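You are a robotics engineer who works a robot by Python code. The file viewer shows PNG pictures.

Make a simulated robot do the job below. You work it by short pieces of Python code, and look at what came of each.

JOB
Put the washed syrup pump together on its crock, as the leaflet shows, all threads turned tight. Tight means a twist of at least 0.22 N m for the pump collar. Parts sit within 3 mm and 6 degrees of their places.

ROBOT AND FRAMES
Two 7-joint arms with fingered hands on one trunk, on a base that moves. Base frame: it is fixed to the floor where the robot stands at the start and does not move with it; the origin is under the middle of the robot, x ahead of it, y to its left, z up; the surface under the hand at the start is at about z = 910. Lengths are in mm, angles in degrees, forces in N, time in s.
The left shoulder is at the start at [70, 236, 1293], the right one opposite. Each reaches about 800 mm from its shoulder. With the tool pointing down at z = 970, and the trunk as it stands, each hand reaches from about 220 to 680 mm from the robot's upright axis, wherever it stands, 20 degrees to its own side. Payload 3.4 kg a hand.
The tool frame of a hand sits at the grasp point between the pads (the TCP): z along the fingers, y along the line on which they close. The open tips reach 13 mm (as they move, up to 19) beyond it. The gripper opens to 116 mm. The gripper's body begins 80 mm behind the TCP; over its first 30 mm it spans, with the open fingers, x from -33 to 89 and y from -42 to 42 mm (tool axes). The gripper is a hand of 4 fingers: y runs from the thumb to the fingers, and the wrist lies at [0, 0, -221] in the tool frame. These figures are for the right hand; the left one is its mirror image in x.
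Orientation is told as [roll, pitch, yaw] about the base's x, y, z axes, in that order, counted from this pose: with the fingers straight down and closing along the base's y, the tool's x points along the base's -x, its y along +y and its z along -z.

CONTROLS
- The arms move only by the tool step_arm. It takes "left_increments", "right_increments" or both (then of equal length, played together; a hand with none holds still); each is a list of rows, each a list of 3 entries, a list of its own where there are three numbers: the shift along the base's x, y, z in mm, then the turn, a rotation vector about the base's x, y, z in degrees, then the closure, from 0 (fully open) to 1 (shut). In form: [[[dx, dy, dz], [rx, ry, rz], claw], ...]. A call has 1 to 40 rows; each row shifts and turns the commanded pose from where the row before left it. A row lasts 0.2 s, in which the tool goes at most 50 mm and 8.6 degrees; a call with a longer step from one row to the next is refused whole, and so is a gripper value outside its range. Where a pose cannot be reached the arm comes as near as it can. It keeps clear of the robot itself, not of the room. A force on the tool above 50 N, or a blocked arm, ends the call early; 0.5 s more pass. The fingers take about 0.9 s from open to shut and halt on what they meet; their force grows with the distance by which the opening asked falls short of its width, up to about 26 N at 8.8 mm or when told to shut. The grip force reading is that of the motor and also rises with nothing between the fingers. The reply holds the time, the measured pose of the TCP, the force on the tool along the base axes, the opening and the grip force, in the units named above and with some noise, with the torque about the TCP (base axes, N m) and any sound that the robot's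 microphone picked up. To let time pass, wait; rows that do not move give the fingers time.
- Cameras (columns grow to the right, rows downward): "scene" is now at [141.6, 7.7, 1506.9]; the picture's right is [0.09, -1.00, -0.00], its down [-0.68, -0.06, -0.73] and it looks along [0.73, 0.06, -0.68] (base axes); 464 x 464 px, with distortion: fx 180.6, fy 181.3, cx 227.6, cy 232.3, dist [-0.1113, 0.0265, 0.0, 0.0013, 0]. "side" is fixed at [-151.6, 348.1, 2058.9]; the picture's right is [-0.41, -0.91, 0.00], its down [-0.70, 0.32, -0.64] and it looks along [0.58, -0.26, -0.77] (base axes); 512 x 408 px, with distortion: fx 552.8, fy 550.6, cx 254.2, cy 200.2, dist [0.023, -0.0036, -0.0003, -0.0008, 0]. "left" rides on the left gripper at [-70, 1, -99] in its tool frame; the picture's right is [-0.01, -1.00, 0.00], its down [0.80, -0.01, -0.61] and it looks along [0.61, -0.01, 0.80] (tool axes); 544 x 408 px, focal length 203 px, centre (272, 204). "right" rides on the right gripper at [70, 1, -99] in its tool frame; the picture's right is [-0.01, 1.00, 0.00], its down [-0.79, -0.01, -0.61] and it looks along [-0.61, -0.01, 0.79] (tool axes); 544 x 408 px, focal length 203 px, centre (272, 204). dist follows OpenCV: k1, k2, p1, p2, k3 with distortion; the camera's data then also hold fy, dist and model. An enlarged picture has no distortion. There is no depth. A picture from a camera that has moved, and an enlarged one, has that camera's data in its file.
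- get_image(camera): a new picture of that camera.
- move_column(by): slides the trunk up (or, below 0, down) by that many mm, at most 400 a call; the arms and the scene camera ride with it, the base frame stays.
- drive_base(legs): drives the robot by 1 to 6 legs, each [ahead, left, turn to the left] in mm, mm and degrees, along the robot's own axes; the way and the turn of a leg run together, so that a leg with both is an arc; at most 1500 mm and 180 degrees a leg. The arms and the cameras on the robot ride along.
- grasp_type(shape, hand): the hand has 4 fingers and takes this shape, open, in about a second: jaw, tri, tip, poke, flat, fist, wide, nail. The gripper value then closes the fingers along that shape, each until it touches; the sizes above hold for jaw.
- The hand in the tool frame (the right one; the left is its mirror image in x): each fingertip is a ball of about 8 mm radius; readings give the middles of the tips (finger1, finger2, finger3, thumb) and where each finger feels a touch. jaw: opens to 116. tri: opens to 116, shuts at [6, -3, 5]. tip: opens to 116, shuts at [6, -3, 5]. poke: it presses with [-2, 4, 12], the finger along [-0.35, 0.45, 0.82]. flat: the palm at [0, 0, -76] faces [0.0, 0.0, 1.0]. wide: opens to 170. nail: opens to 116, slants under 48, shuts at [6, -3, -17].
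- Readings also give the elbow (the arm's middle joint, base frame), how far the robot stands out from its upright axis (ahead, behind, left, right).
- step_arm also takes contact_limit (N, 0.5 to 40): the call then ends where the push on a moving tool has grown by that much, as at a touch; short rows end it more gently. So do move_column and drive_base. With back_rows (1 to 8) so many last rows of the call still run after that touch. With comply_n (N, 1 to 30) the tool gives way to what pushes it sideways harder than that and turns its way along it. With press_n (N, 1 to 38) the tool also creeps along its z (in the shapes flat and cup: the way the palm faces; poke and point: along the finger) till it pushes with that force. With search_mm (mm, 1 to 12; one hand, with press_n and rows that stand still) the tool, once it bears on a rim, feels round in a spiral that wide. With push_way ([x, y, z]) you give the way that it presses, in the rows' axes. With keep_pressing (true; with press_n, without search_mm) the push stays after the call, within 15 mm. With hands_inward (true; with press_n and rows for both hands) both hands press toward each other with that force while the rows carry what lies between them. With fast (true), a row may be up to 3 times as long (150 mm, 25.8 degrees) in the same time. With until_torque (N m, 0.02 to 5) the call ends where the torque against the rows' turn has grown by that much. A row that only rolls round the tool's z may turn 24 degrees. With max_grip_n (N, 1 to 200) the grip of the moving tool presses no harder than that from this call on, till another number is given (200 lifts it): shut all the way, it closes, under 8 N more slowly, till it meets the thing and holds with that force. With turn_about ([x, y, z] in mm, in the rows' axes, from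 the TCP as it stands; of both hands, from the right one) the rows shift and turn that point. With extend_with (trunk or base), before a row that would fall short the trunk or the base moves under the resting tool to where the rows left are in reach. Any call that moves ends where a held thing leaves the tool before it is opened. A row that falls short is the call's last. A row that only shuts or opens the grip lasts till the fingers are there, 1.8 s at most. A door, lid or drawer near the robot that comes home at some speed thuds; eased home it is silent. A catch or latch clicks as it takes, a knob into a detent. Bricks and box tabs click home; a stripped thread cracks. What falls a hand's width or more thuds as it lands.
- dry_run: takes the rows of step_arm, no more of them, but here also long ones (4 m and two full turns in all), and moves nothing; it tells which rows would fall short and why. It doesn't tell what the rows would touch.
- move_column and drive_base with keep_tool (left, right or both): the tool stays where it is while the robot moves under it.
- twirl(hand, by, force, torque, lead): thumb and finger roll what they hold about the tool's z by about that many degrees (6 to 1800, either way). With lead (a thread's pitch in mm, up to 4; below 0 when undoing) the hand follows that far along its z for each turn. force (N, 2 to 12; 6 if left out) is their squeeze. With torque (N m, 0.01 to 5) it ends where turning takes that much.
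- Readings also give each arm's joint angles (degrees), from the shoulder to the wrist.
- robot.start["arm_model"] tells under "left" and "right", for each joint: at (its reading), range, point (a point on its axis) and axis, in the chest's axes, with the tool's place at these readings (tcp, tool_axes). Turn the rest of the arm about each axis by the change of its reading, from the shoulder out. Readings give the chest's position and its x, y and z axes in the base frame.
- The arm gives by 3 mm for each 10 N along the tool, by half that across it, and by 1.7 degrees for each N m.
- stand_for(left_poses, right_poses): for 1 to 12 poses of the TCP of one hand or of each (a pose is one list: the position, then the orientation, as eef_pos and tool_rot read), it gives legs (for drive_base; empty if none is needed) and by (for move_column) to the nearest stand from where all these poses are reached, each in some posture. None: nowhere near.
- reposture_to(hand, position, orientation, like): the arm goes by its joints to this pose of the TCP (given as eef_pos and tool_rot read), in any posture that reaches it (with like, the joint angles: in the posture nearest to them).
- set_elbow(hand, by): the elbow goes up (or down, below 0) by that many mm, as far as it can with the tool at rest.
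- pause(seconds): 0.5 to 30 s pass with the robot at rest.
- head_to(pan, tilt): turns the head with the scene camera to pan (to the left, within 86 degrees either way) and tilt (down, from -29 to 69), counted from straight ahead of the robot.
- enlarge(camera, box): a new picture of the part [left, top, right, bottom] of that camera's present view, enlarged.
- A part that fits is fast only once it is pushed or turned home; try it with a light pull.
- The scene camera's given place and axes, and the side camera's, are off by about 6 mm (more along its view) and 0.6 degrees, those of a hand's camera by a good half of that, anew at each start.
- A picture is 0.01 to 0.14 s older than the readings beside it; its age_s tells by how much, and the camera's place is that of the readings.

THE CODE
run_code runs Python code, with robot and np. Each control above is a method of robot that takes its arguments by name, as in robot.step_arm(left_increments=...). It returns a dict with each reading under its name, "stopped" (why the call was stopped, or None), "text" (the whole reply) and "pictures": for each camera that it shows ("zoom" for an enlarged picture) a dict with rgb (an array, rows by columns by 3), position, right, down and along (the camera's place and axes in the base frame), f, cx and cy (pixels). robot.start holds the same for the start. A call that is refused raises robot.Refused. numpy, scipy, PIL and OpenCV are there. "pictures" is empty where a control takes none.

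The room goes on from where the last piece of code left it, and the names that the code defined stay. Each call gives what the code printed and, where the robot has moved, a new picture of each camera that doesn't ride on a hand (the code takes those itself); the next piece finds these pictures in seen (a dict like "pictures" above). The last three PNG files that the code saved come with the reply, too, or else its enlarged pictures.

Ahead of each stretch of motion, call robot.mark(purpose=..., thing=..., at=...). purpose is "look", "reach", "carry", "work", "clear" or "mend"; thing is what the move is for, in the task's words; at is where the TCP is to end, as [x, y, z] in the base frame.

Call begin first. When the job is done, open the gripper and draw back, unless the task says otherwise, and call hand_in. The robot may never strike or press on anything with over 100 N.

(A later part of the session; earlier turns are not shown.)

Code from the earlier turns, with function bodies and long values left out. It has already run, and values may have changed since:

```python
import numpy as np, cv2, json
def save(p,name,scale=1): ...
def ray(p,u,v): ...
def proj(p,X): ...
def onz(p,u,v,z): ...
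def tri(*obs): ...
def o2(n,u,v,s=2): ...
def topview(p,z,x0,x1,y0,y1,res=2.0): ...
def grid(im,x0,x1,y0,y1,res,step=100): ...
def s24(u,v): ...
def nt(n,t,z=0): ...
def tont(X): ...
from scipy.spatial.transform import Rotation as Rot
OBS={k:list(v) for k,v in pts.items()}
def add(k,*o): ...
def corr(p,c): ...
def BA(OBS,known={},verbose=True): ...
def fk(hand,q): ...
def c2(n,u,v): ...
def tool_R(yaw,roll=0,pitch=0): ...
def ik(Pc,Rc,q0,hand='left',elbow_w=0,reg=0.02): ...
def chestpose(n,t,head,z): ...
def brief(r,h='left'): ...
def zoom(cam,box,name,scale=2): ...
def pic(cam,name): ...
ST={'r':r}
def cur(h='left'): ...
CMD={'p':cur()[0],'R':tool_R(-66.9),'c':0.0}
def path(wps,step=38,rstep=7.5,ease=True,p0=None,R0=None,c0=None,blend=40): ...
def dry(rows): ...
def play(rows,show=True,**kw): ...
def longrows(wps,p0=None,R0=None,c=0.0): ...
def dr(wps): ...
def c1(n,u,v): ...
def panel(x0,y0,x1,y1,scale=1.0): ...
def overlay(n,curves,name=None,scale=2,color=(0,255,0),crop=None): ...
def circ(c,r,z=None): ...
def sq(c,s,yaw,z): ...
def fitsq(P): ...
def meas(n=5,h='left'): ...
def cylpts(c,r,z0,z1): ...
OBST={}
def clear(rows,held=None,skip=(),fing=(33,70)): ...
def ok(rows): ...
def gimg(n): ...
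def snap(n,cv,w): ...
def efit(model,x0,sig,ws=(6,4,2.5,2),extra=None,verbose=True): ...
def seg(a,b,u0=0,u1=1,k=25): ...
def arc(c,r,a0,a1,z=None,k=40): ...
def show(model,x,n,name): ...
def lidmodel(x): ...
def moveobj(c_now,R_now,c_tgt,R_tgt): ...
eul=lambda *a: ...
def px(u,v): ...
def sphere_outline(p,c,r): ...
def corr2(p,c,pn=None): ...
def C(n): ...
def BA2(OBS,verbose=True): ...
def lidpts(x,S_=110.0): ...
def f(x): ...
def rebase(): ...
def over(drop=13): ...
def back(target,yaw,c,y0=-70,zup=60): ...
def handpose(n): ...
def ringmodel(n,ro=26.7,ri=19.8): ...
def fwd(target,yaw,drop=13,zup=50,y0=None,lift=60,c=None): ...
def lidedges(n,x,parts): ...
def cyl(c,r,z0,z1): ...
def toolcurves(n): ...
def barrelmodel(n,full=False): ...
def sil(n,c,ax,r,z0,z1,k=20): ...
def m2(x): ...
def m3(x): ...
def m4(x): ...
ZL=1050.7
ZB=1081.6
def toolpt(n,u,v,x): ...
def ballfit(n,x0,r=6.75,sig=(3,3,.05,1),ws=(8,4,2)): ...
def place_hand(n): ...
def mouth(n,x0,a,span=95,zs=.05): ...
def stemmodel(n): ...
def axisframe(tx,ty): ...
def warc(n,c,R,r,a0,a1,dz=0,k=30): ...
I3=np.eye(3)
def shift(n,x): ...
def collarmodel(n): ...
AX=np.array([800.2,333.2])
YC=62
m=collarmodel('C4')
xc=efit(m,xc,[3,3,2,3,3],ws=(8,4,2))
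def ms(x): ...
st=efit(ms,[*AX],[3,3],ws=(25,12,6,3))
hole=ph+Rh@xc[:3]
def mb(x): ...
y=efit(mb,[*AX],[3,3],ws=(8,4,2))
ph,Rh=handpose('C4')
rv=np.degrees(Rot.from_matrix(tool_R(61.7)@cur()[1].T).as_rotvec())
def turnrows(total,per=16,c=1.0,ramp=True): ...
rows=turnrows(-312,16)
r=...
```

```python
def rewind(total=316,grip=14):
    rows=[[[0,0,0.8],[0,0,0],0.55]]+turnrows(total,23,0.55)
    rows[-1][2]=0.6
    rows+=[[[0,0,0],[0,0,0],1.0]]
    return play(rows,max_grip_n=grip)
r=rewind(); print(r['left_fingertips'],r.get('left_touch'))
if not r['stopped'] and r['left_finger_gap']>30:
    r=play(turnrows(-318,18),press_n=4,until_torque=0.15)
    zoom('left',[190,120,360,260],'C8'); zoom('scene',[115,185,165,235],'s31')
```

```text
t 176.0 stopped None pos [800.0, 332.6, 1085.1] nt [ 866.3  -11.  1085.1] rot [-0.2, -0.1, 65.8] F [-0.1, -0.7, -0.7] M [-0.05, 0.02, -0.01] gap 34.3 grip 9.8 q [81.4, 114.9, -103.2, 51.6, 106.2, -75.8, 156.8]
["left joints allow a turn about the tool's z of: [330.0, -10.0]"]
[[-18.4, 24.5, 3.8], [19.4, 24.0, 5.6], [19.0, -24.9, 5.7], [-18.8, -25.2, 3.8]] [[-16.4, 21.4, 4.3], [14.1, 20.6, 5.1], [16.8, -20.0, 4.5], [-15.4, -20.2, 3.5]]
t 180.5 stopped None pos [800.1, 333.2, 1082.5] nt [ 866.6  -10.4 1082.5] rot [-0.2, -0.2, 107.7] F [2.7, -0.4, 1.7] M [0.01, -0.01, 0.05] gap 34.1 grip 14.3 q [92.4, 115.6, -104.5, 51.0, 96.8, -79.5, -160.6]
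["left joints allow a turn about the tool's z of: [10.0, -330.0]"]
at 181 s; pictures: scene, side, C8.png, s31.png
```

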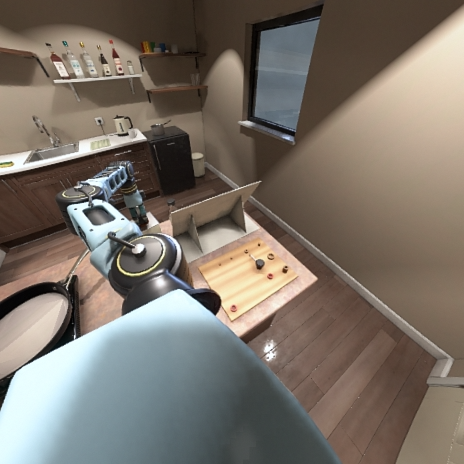

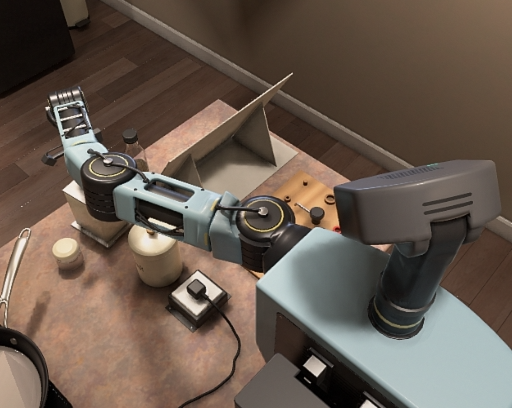

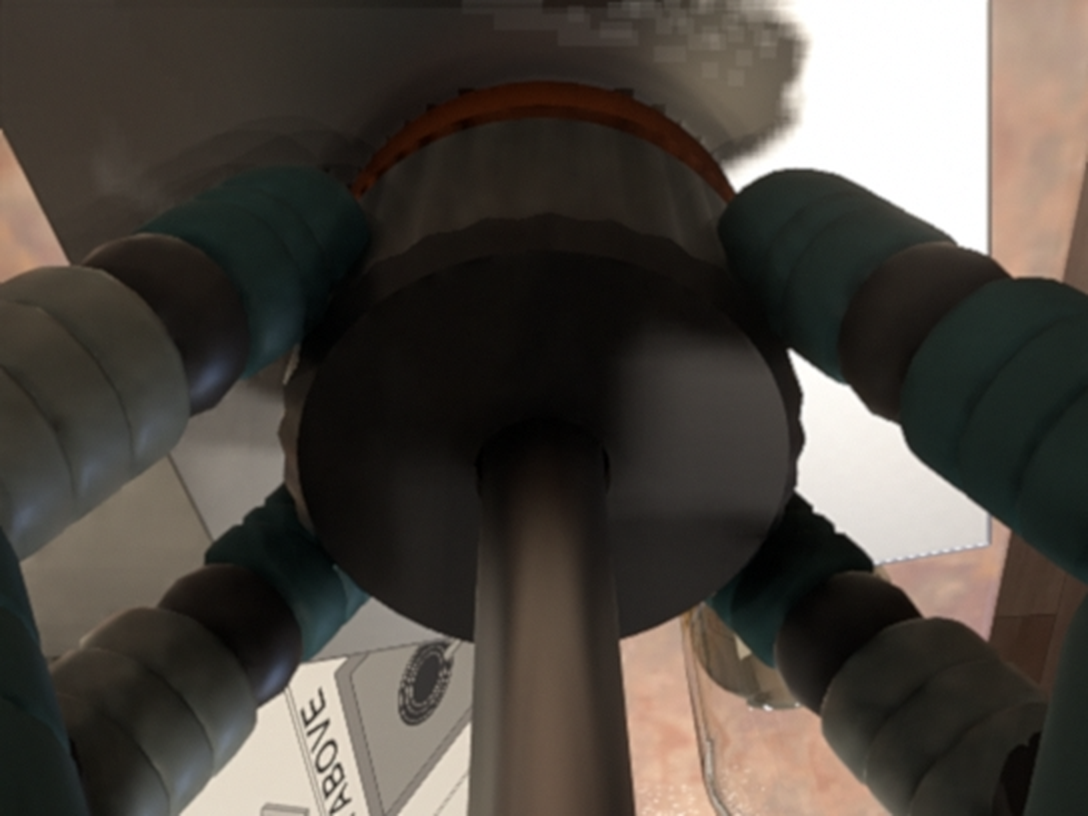

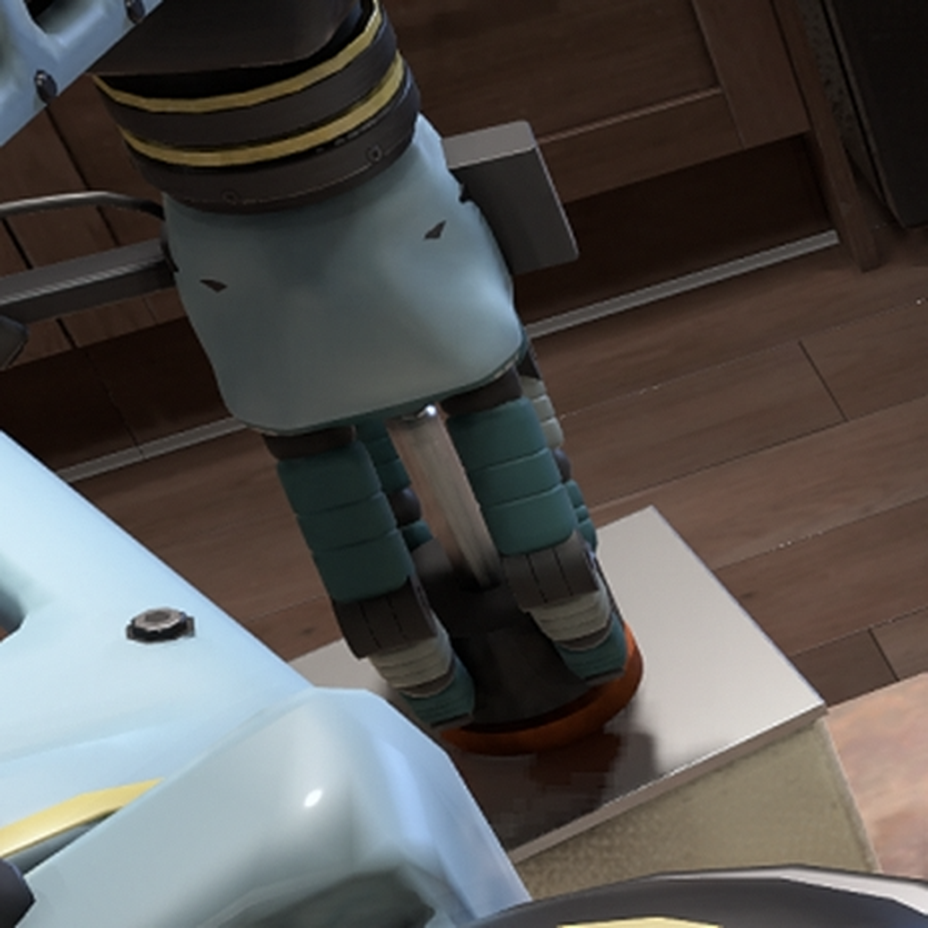

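```python
r=rewind(318)
if not r['stopped'] and r['left_finger_gap']>30:
    r=play(turnrows(-318,14),press_n=4,until_torque=0.15)
    zoom('left',[190,120,360,260],'C9'); zoom('scene',[115,185,165,235],'s32')
```

```text
t 185.5 stopped None pos [799.6, 333.0, 1082.0] nt [ 866.1  -10.4 1082. ] rot [-0.2, -0.2, 65.5] F [0.2, -0.8, 0.6] M [0.03, -0.02, 0.0] gap 37.1 grip 10.2 q [76.5, 114.4, -103.6, 51.6, 111.1, -73.2, 155.9]
["left joints allow a turn about the tool's z of: [330.0, -20.0]"]
t 191.3 stopped None pos [799.0, 334.2, 1078.2] nt [ 866.    -9.1 1078.2] rot [-0.1, -0.2, 107.5] F [1.1, -1.0, 4.2] M [0.0, 0.0, 0.01] gap 37.2 grip 13.9 q [91.3, 115.4, -105.4, 50.9, 98.4, -78.4, -161.0]
["left joints allow a turn about the tool's z of: [10.0, -330.0]"]
at 191 s; pictures: scene, side, C9.png, s32.png
```

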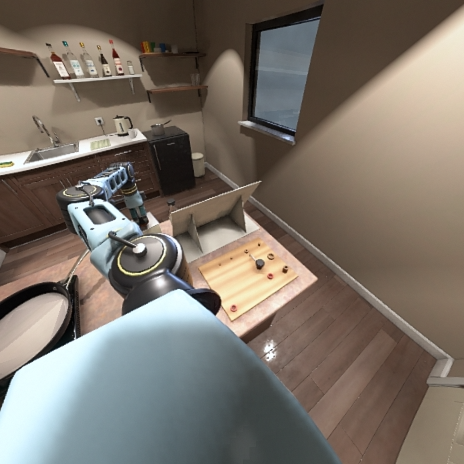

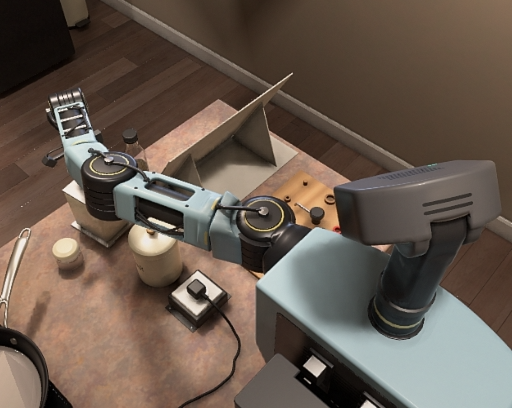

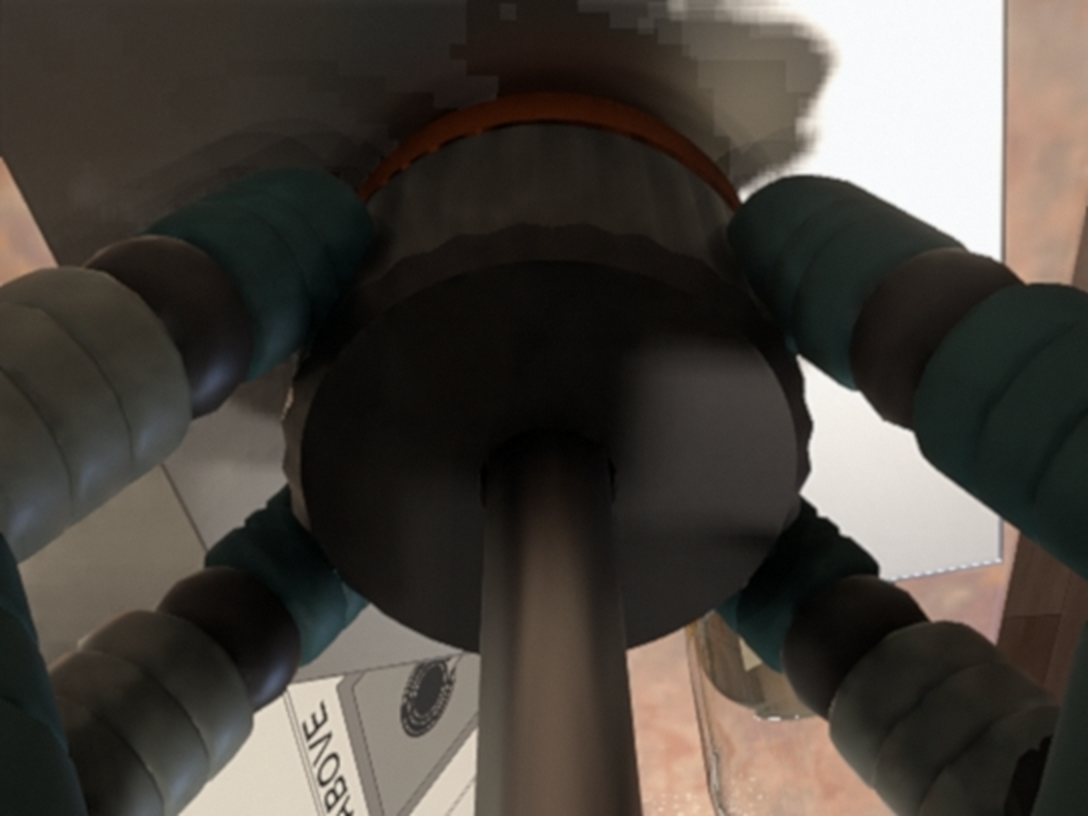

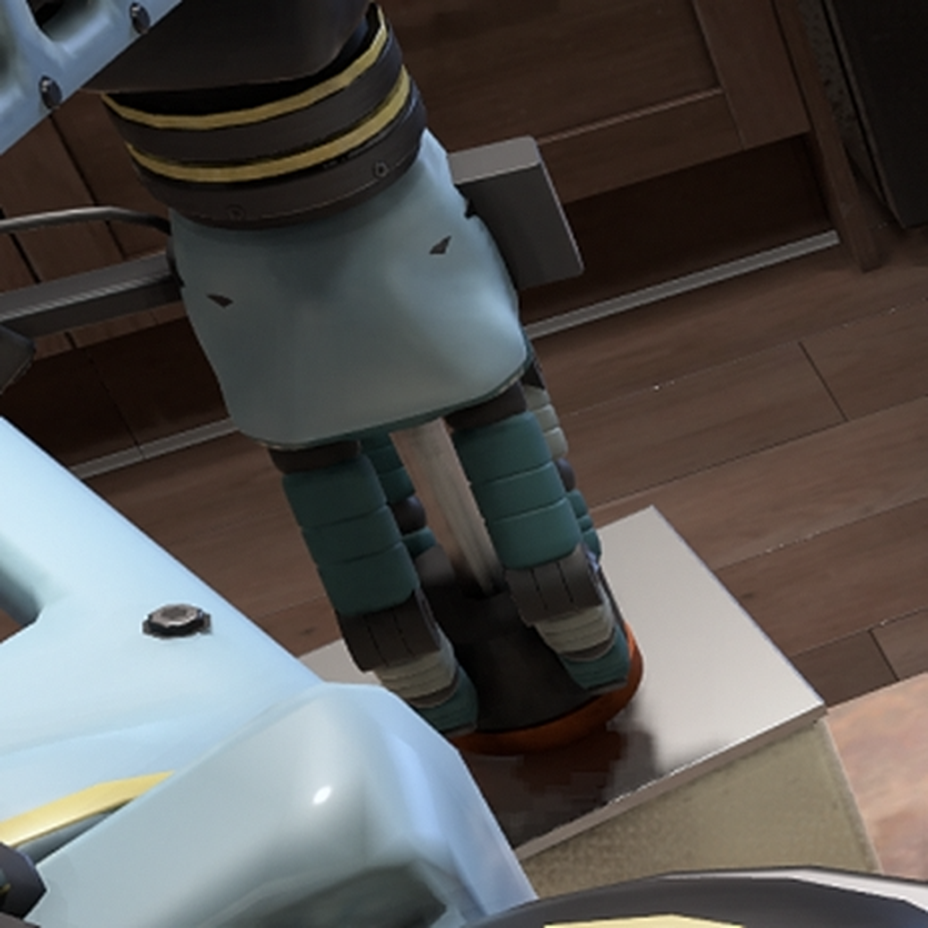

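```python
r=rewind(290,grip=16)
if not r['stopped'] and r['left_finger_gap']>30:
    rows=[[[0,0,0],[0,0,0],1.0]]+[[[0,0,0],[0,0,-8],1.0]]*8+[[[0,0,0],[0,0,-5],1.0]]*31
    r=play(rows,press_n=3,until_torque=0.15); print(r['left_fingertips'],r.get('left_touch'))
    zoom('left',[190,120,360,260],'C10'); zoom('scene',[115,185,165,235],'s33')
```

```text
t 196.4 stopped None pos [799.3, 334.5, 1077.7] nt [ 866.4   -8.9 1077.7] rot [-0.2, -0.1, 37.7] F [0.0, 0.0, -0.1] M [0.05, 0.01, 0.04] gap 35.3 grip 16.0 q [76.1, 113.7, -104.6, 50.7, 112.5, -72.6, 127.4]
["left joints allow a turn about the tool's z of: [300.0, -50.0]"]
t 202.4 stopped stopped in row 27 (left hand): the torque grew by the amount asked; the commanded pose is now the measured one pos [800.4, 333.9, 1076.7] nt [ 867.2   -9.9 1076.7] rot [-0.2, -0.2, -109.2] F [2.8, 1.7, 0.9] M [0.03, -0.04, -0.06] gap 35.3 grip 15.7 q [85.3, 114.0, -105.7, 49.7, 104.8, -76.3, -18.8]
["left joints allow a turn about the tool's z of: [150.0, -190.0]", 'stopped in row 27 (left hand): the torque grew by the amount asked; the commanded pose is now the measured one']
[[-18.9, 23.9, 4.4], [19.6, 24.1, 4.6], [18.8, -23.6, 4.0], [-19.0, -23.5, 4.6]] [[-16.0, 20.5, 3.4], [16.2, 20.4, 3.9], [15.9, -20.2, 4.2], [-15.9, -19.9, 3.7]]
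at 202 s; pictures: scene, side, C10.png, s33.png
```

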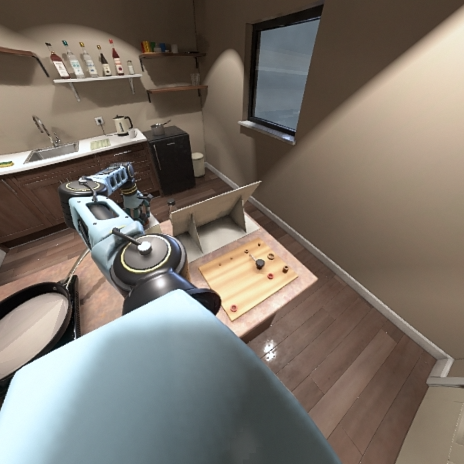

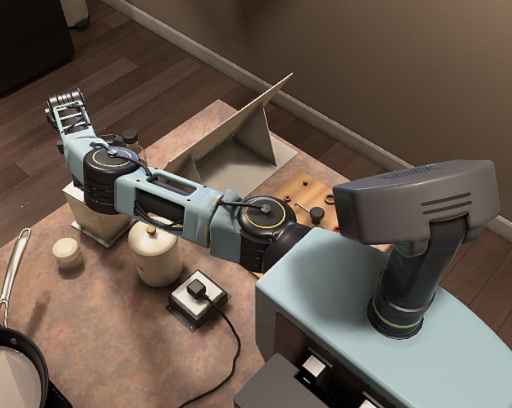

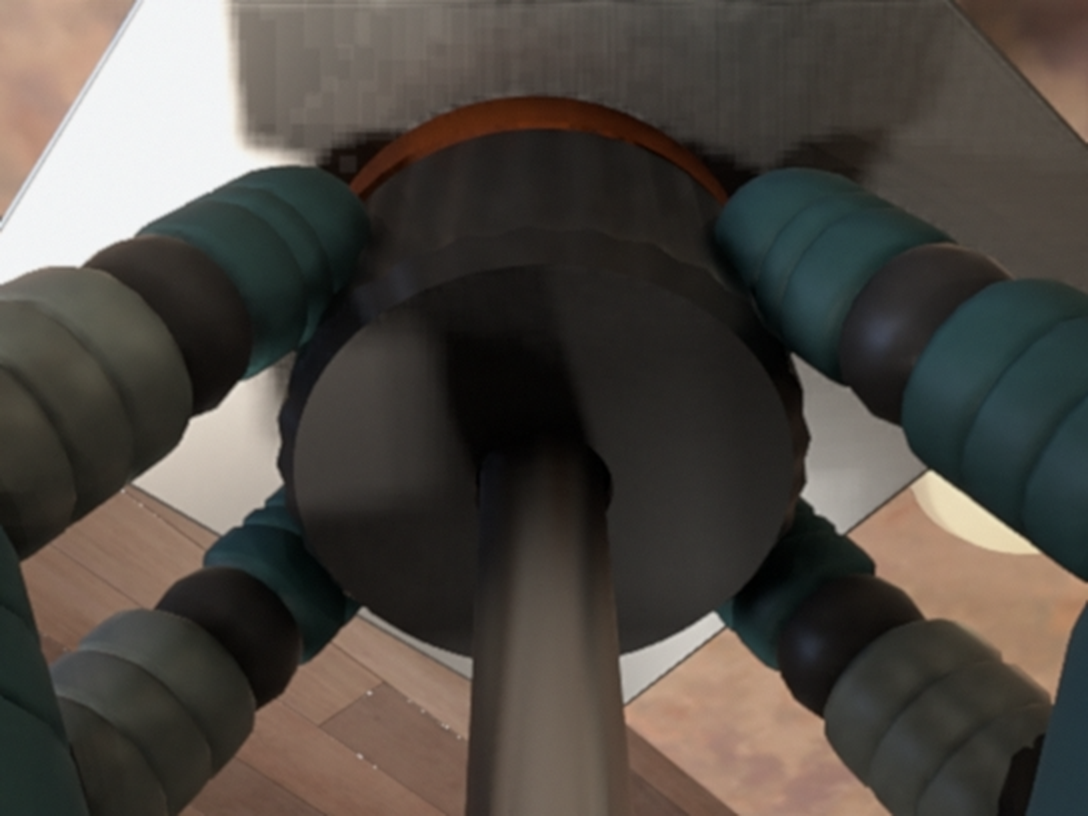

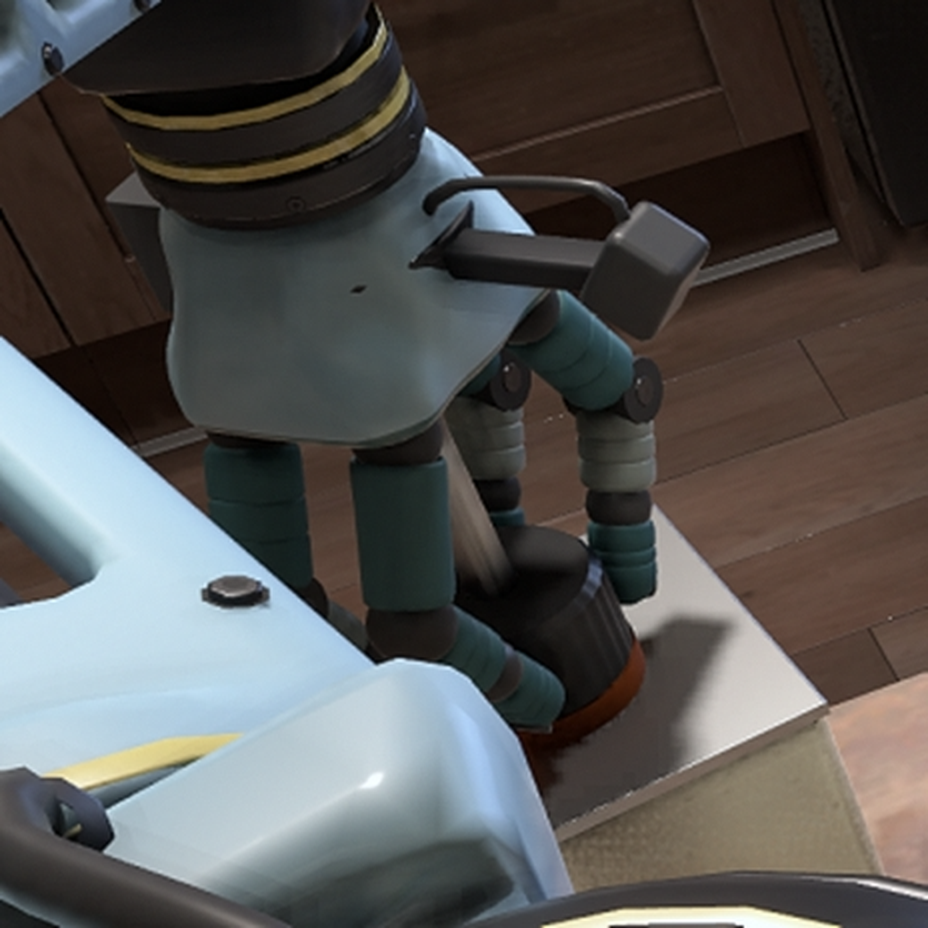

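```python
for i in range(14):
    mz=ST['r']['left_moment'][2]
    if mz>=0.31: break
    a=3.0 if mz<0.18 else 2.0
    r=play([[[0,0,0],[0,0,-a/2],1.0]]*2,show=False); print(r['left_tool_rot'],r['left_moment'],r['left_contact_force'],r['stopped'])
    if r['stopped']: break
zoom('left',[140,60,400,260],'C11')
```

```text
["left joints allow a turn about the tool's z of: [150.0, -200.0]"]
[-0.3, -0.1, -111.6] [-0.01, 0.0, 0.21] [0.8, -1.0, -0.2] None
["left joints allow a turn about the tool's z of: [150.0, -200.0]"]
[-0.2, -0.1, -113.2] [0.0, -0.07, 0.27] [1.1, 0.3, 0.6] None
["left joints allow a turn about the tool's z of: [140.0, -200.0]"]
[-0.5, 0.0, -115.3] [0.0, 0.0, 0.29] [1.0, 0.7, 0.6] None
["left joints allow a turn about the tool's z of: [140.0, -200.0]"]
[-0.3, 0.0, -117.1] [0.01, 0.07, 0.35] [2.4, 1.9, 2.7] None
at 207 s; pictures: scene, side, C11.png
```

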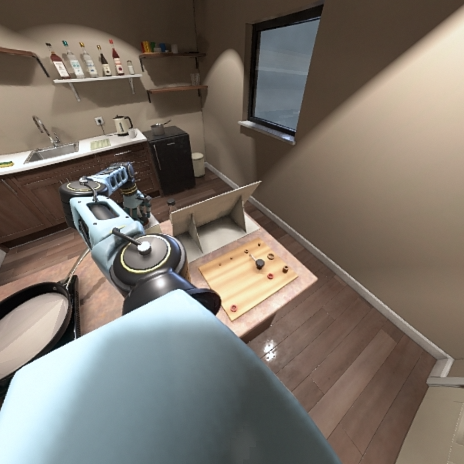

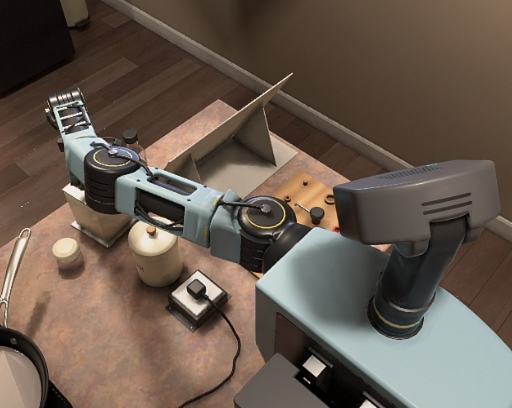

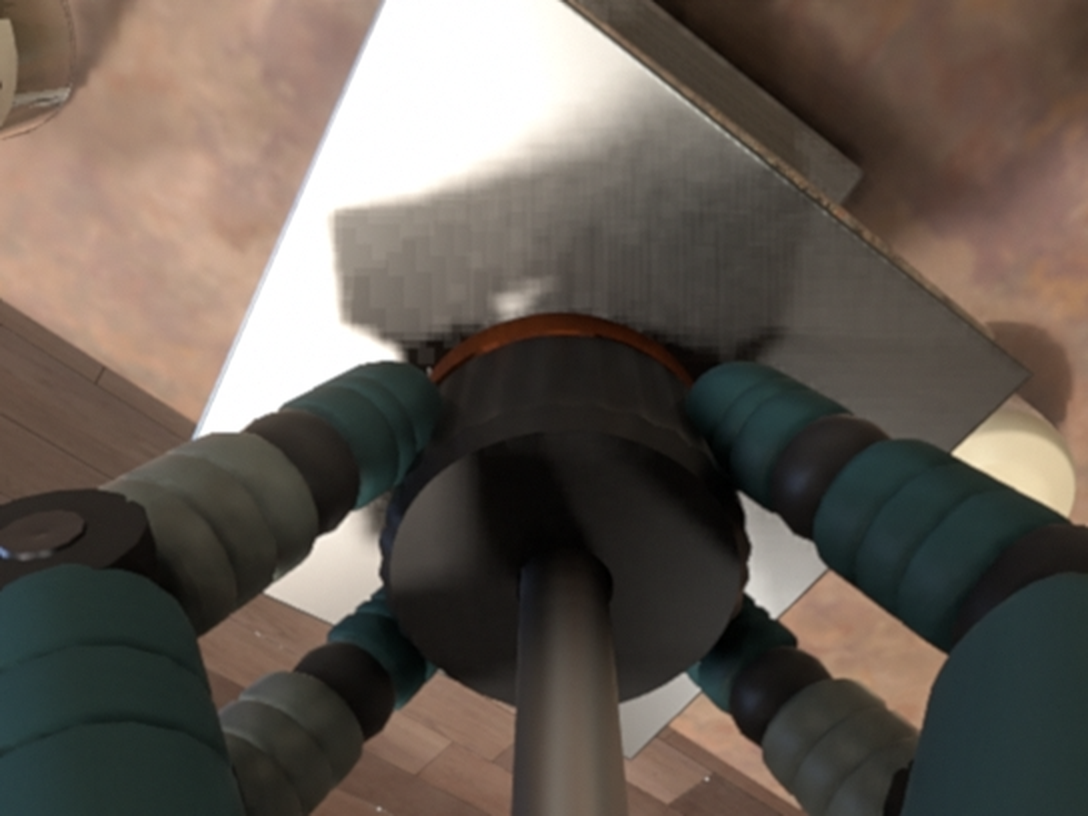

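```python
robot.mark(purpose='clear',thing='pump collar',at=[float(AX[0]),float(AX[1]),1175.])
r=play([[[0,0,0],[0,0,0],0.55]])
add('red2 top',('G0',576,431)); add('red1 top',('Q3',761,773)); OBS['red1 top'].pop()
PT=BA2(OBS,verbose=False); r2=PT['red2 top']; r1=PT['red1 top']; print(r1,r2,PT['head top'])
rebase(); p0=CMD['p'].copy(); YS=-112
tgt=np.array([r2[0],r2[1],968])-tool_R(YS)@[-18.6,0,0]
w=over()
rows=path([(p0+[0,0,100],None,0.55),(w[0]+[0,0,12],tool_R(-116),0.58),(w[1],tool_R(-115),0.62),(w[2]+nt(-25,5),tool_R(-114),0.66),(tgt+nt(8,-12,65),tool_R(YS),0.68),(tgt,tool_R(YS),0.68)],step=38,blend=30)
d=clear(rows,fing=(33,62),skip=('crock',))
if ok(rows) and d>12:
    robot.mark(purpose='reach',thing='red ring',at=[float(tgt[0]),float(tgt[1]),935.])
    r=play(rows); print(r['left_fingertips']); zoom('left',[220,95,330,195],'R1'); zoom('side',[55,140,135,220],'s34')
    overlay('R1',[circ(r2,12),circ(r2,7.5),circ(r2,12,921.3)],'R1.png')
    overlay('s34',[sq(AX,110,31.3,ZL)],'s34.png')
```

```text
t 207.7 stopped None pos [801.6, 333.9, 1075.9] nt [ 868.3  -10.4 1075.9] rot [-0.2, 0.0, -117.8] F [-0.2, 0.5, 0.2] M [-0.01, 0.0, 0.01] gap 52.4 grip 0.0 q [85.8, 113.8, -106.1, 49.4, 104.5, -76.3, -27.4]
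["left joints allow a turn about the tool's z of: [140.0, -200.0]"]
cost 66.3 406 {'side': [4.81, 0.62, 1.43, -0.09, -0.04, -0.07], 'scene': [-4.06, 1.91, -8.84, -0.12, -0.22, 0.23], 'left': [-1.06, 1.29, -1.58, 0.24, 0.23, -0.26], 'right': [0.12, 3.02, 4.31, 0.05, -0.02, 0.04]}
[ 514.65687505 -189.21704584  930.15585881] [407.89173439 -15.29600315 929.67849391] [ 567.64430341 -156.35677049  959.01606935]
clearance {'leaflet': (30, 10)}
22 left hand would fall short: row 16, 17, 18, 19, 20 (row 16: joint 4 at its end (1 is at the shoulder); short by 19.0 mm and 0.0 degrees; another posture of the arm reaches the last pose; with extend_with the robot looks for a place from which the rows are in reach)
at 208 s; pictures: scene, side
```

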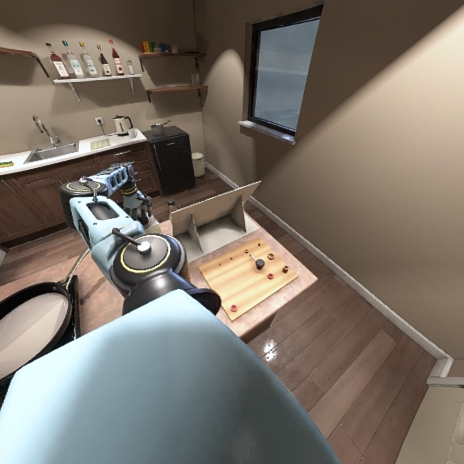

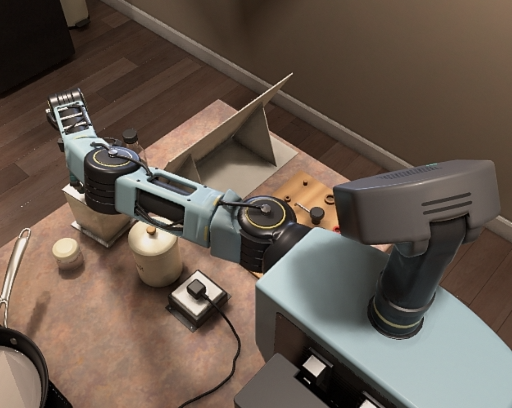

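```python
YS=-150
tgt=np.array([r2[0],r2[1],962])-tool_R(YS)@[-18.6,0,0]
rows=path([(p0+[0,0,100],None,0.55),(w[0]+[0,0,12],tool_R(-121),0.58),(w[1],tool_R(-127),0.62),(nt(560,-190,1190),tool_R(-135),0.66),(nt(430,-215,1020),tool_R(-147),0.68),(tgt,tool_R(YS),0.68)],step=38,blend=30)
d=clear(rows,fing=(33,62),skip=('crock',))
if ok(rows) and d>12:
    robot.mark(purpose='reach',thing='red ring',at=[float(tgt[0]),float(tgt[1]),935.])
    r=play(rows); print(r['left_fingertips']); zoom('left',[220,95,330,195],'R1'); zoom('side',[55,140,135,220],'s34')
    overlay('R1',[circ(r2,12),circ(r2,7.5),circ(r2,12,921.3)],'R1.png')
    overlay('s34',[sq(AX,110,31.3,ZL)],'s34.png')
```

```text
clearance {'leaflet': (25, 10)}
22 every row is in reach
t 213.6 stopped None pos [422.4, -4.8, 962.1] nt [ 386.1 -171.5  962.1] rot [0.1, 0.0, -149.8] F [-0.7, -0.1, 0.1] M [0.0, -0.03, 0.0] gap 36.6 grip 0.2 q [48.5, 90.6, -95.2, 139.5, 51.0, -61.4, 66.2]
["left joints allow a turn about the tool's z of: [230.0, -100.0]"]
[[-18.8, 26.6, 4.2], [19.1, 26.0, 5.3], [19.1, -26.7, 4.7], [-19.2, -27.1, 5.2]]
at 214 s; pictures: scene, side, R1.png, s34.png
```

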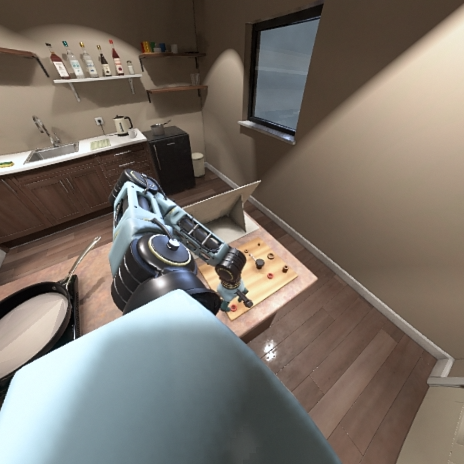

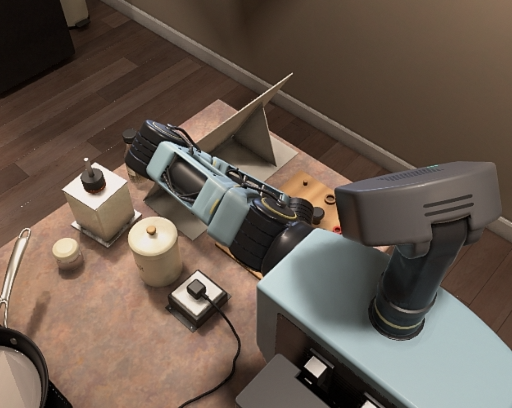

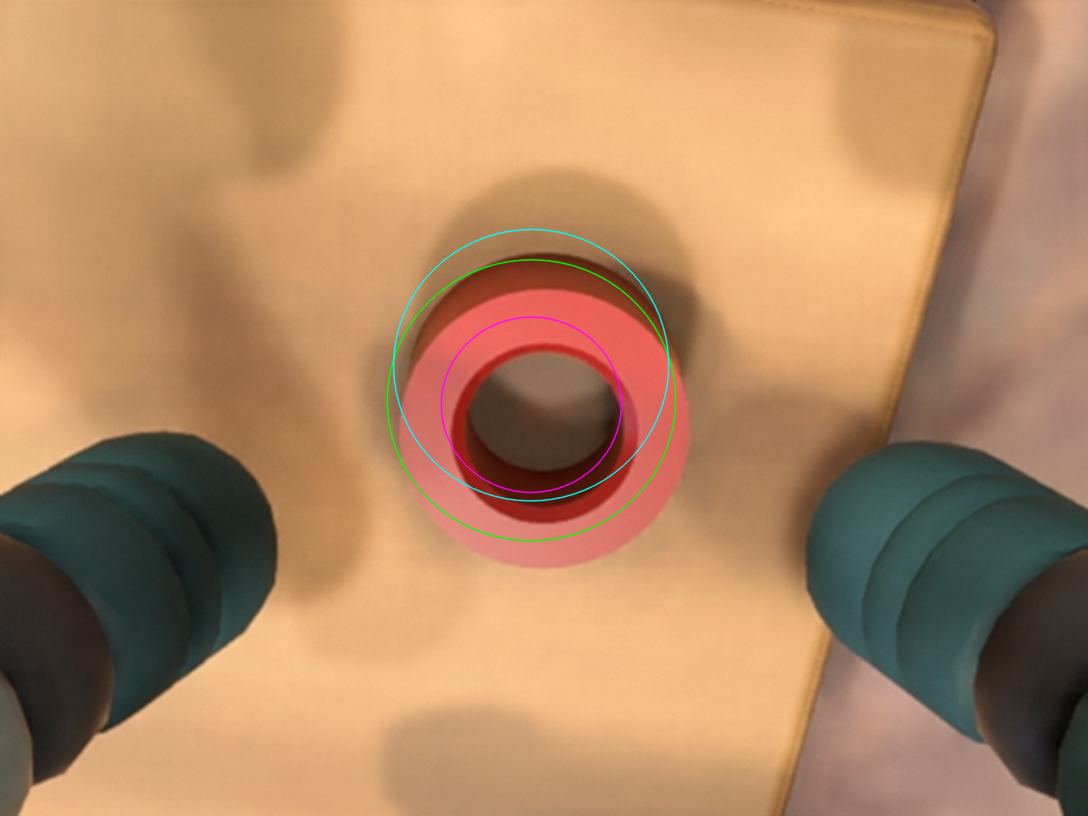

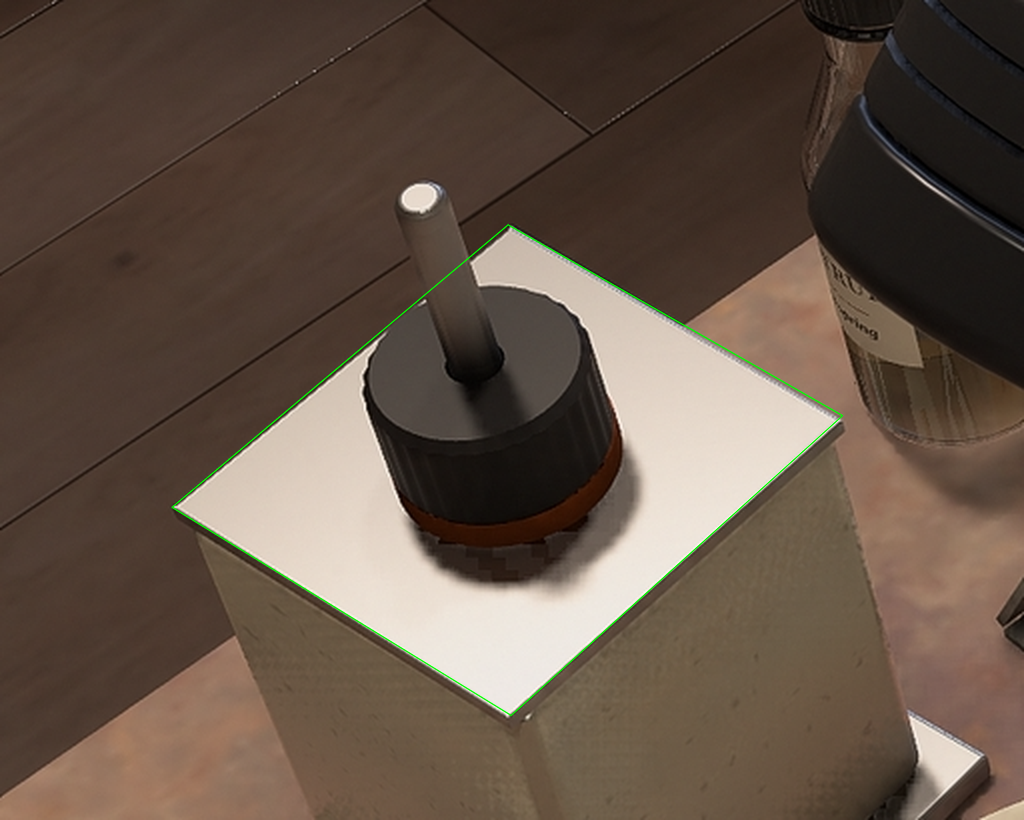

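```python
def ringw(n,a):
    def m(x):
        c=x[:3]; return [(n,arc(c,x[3],0,360,k=70)),(n,arc(c,x[4],0,360,k=50)),(n,arc(c-[0,0,x[5]],x[3],a-50,a+50))]
    return m
c0=onz(*c2('R1',545,433),931.0); m=ringw('R1',YS); xr=efit(m,[*c0,12,7.7,10],[2,2,.05,1,1,2],ws=(8,4,2))
place_hand('R1')
tgt=np.array([xr[0],xr[1],936.5])-tool_R(YS)@[-18.2,0,0]
r=play(path([(tgt+[0,0,12],tool_R(YS),0.69),(tgt,tool_R(YS),0.7)],step=12,blend=3))
zoom('left',[215,115,335,215],'R2')
def ringt(n,ro,ri,h):
    mk=toolcurves(n)
    def m(x):
        a,c,R=mk(x); return [a(ri,0,360,0,k=50),a(ro,-50,50,0),a(ro,130,230,0),a(ro,140,220,h)]
    return m
ph,Rh=handpose('R2'); m=ringt('R2',*xr[3:6]); xt=efit(m,[*(Rh.T@(xr[:3]-ph)),0,0],[3,3,2,.3,.3],ws=(16,8,4,2)); show(m,xt,'R2','R2.png')
```

```text
fit [409.01 -13.33 931.    12.07   7.79   9.71] res [(0.01, 70), (0.01, 50), (0.01, 40)]
t 215.0 stopped None pos [424.4, -4.8, 936.6] nt [ 387.9 -172.3  936.6] rot [0.1, 0.0, -150.3] F [-0.4, -0.4, -0.8] M [0.02, -0.02, 0.02] gap 34.6 grip 0.0 q [46.1, 87.3, -96.8, 135.2, 47.8, -58.5, 66.9]
["left joints allow a turn about the tool's z of: [240.0, -100.0]"]
fit [-18.95  -0.64   5.86   0.03  -0.02] res [(0.02, 50), (0.02, 25), (0.04, 25), (0.01, 25)]
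at 215 s; pictures: scene, side, R2.png
```

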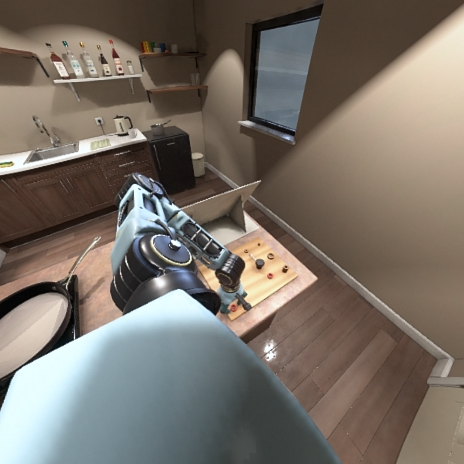

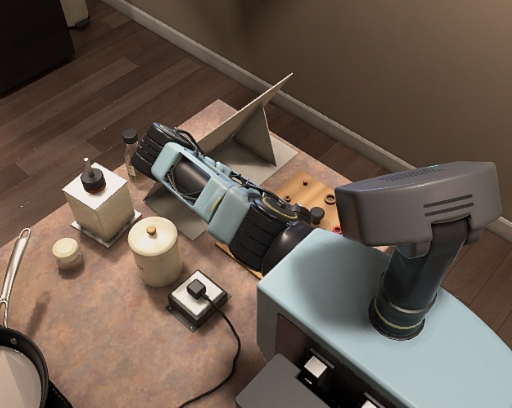

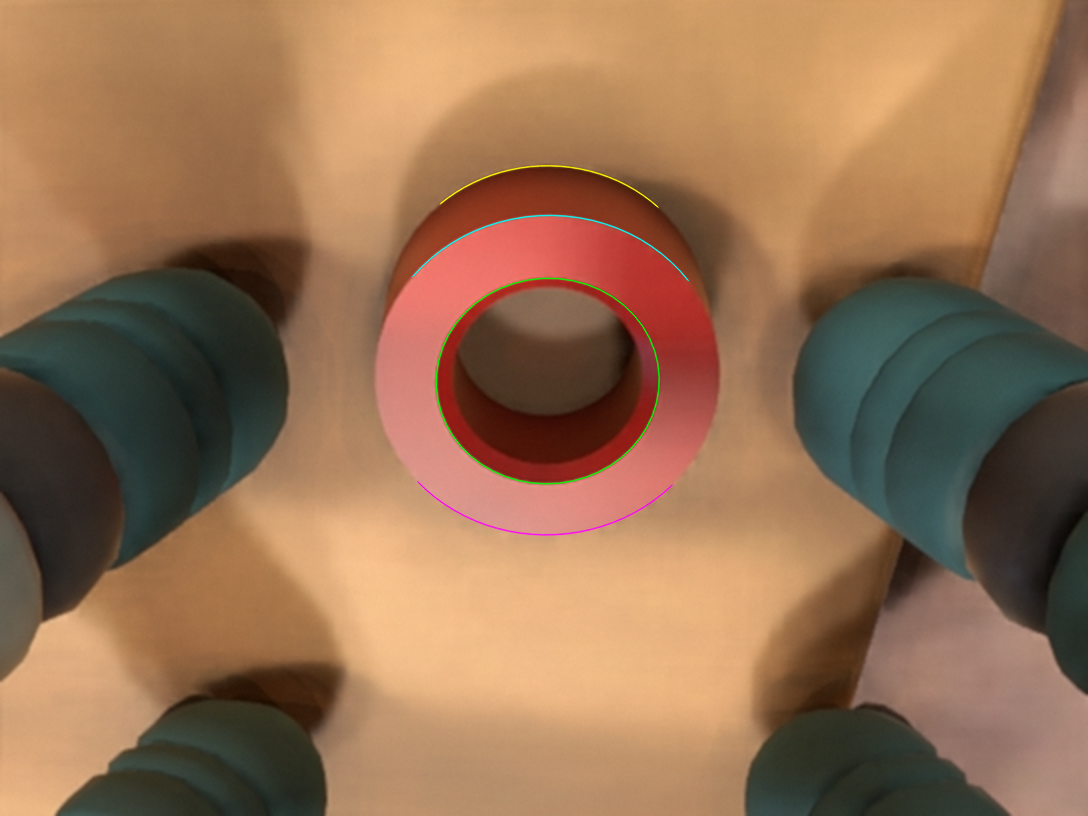

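```python
d=tool_R(YS)@np.array([-0.6,-0.5,2.4])
r=play([[[float(v) for v in d],[0,0,0],0.74]])
r=play([[[0,0,0],[0,0,0],1.0]],max_grip_n=4.5); print(r['left_fingertips'],r.get('left_touch'))
robot.mark(purpose='carry',thing='red ring',at=[float(AX[0]+9),float(AX[1]+16),1100.])
r=play([[[0,0,0],[0,0,0],1.0],[[0,0,4],[0,0,0],1.0],[[0,0,8],[0,0,0],1.0]]); print(r['left_fingertips'],r.get('left_touch'))
zoom('left',[215,115,335,215],'R3')
m=ringt('R3',*xr[3:6]); xt=efit(m,[-18.3,0,4,0,0],[3,3,3,8,8],ws=(20,12,6,3,2)); show(m,xt,'R3','R3.png')
```

```text
t 215.8 stopped None pos [424.9, -4.9, 933.8] nt [ 388.3 -172.6  933.8] rot [0.0, 0.1, -150.3] F [1.2, -0.2, 3.4] M [-0.03, 0.04, 0.02] gap 27.8 grip 0.0 q [45.9, 86.8, -96.8, 134.9, 47.5, -58.5, 67.2]
["left joints allow a turn about the tool's z of: [240.0, -100.0]"]
t 216.7 stopped None pos [423.8, -5.5, 935.8] nt [ 387.1 -172.7  935.8] rot [0.3, -0.3, -150.4] F [1.1, -1.0, 7.2] M [-0.19, 0.01, 0.02] gap 13.1 grip 0.0 q [46.0, 87.3, -96.7, 135.2, 47.6, -58.2, 67.1]
["left joints allow a turn about the tool's z of: [240.0, -100.0]"]
[[-18.7, 20.9, 6.3], [19.3, 13.9, 5.3], [19.1, -13.1, 4.3], [-19.6, -15.4, 5.5]] [[-18.2, 22.6, 12.6], None, None, [-17.0, -13.0, 9.3]]
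t 217.9 stopped None pos [424.1, -4.6, 945.1] nt [ 387.7 -172.   945.1] rot [0.1, 0.0, -150.4] F [0.3, -0.5, 0.1] M [0.03, 0.0, 0.02] gap 10.9 grip 4.5 q [46.6, 88.5, -95.9, 136.7, 48.9, -59.5, 66.4]
["left joints allow a turn about the tool's z of: [230.0, -100.0]"]
[[-18.4, 20.2, 4.7], [19.0, 6.7, 3.7], [19.4, -6.6, 4.6], [-18.7, -14.9, 4.5]] [[-17.9, 13.9, 5.0], None, None, [-19.2, -9.4, 4.3]]
fit [-17.38   2.48   4.8    0.92  -0.38] res [(0.02, 50), (0.03, 25), (0.02, 25), (0.03, 25)]
at 218 s; pictures: scene, side, R3.png
```

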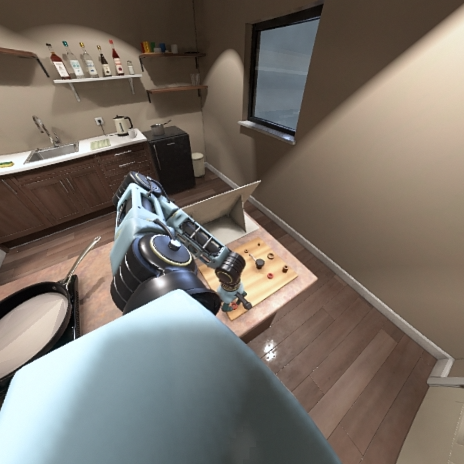

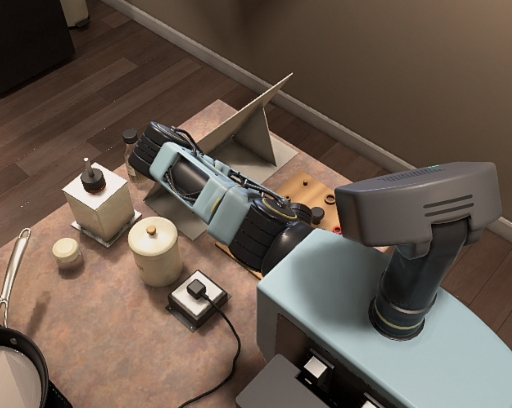

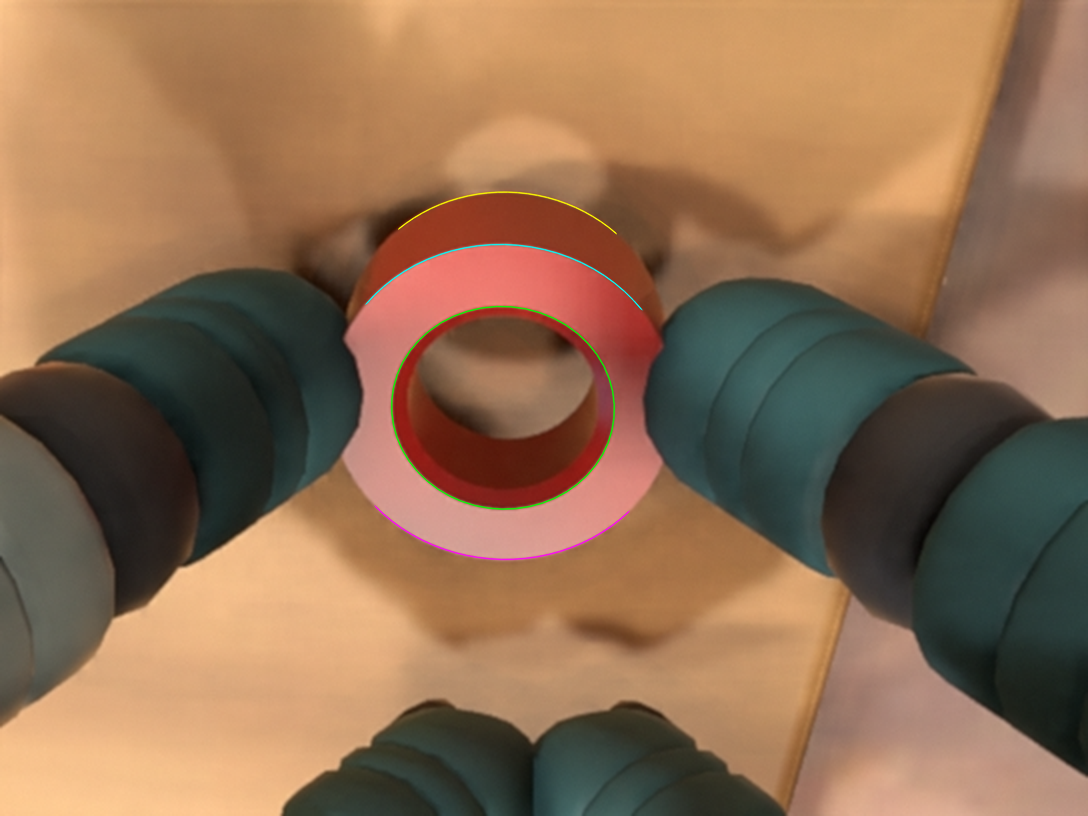

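```python
ZS=1141.3
OBST['crock']=np.concatenate([cylpts(AX.tolist()+[0],26,1050,1085),cylpts(AX.tolist()+[0],6,1082,1142)])
rebase(); p0=CMD['p'].copy(); YC=-70
RB=np.array([xt[0]-.8,xt[1]-.15,xt[2]+9.7])
tg=np.array([AX[0],AX[1],ZS+8])-tool_R(YC)@RB
rows=path([(p0+nt(4,-4,14),None),(nt(430,-215,1020),tool_R(-143)),(nt(555,-190,1200),tool_R(-118)),(nt(690,-92,1228),tool_R(-98)),(nt(810,-22,1208),tool_R(-78)),(tg+[0,0,22],tool_R(YC-1)),(tg,tool_R(YC))],step=32,blend=24)
d=clear(rows,fing=(33,58),skip=('crock',))
def ring_over_stem(n,ns,YC,x0):
    m=ringt(n,*xr[3:6]); xt=efit(m,x0,[3,3,3,8,8],ws=(12,6,3,2))
    a,c,R=toolcurves(n)(xt); return xt,c+R[:,2]*9.7,m
if ok(rows) and d>15:
    r=play(rows); print(r['left_fingertips'],r.get('left_touch'))
    zoom('left',[215,95,335,205],'R4'); zoom('scene',[115,178,160,223],'s35')
    xt,rb,m=ring_over_stem('R4','s35',YC,xt); print(rb)
    st=np.array([*AX,ZS])
    overlay('R4',[q for _,q in m(xt)]+[circ(st,3.7),circ(st,6,ZS-3),circ(st,6,1084.6),circ(st,24.2,1084.6)],'R4.png')
    overlay('s35',cyl(rb,12.07,rb[2],rb[2]+9.7)+[circ(st,3.7),circ(st,6,ZS-3),circ(st,24.2,1084.6)],'s35.png')
```

```text
clearance {'leaflet': (31, 13)}
24 every row is in reach
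t 224.1 stopped None pos [790.9, 348.3, 1165.4] nt [ 864.2    7.1 1165.4] rot [-0.1, -0.2, -69.7] F [-0.3, -0.5, -0.2] M [0.0, 0.02, 0.02] gap 10.6 grip 4.3 q [76.5, 119.4, -86.1, 52.7, 100.3, -87.7, 20.4]
["left joints allow a turn about the tool's z of: [190.0, -150.0]"]
[[-18.4, 20.2, 4.7], [19.0, 6.7, 3.7], [19.4, -6.6, 4.6], [-19.3, -13.4, 3.6]] [[-19.6, 15.2, 4.6], None, None, [-18.5, -7.9, 3.6]]
fit [-17.45   2.71   5.12   2.03  -1.29] res [(0.26, 47), (0.04, 25), (0.03, 25), (0.02, 25)]
[ 799.95624432  331.91565013 1150.70891223]
at 224 s; pictures: scene, side, R4.png, s35.png
```

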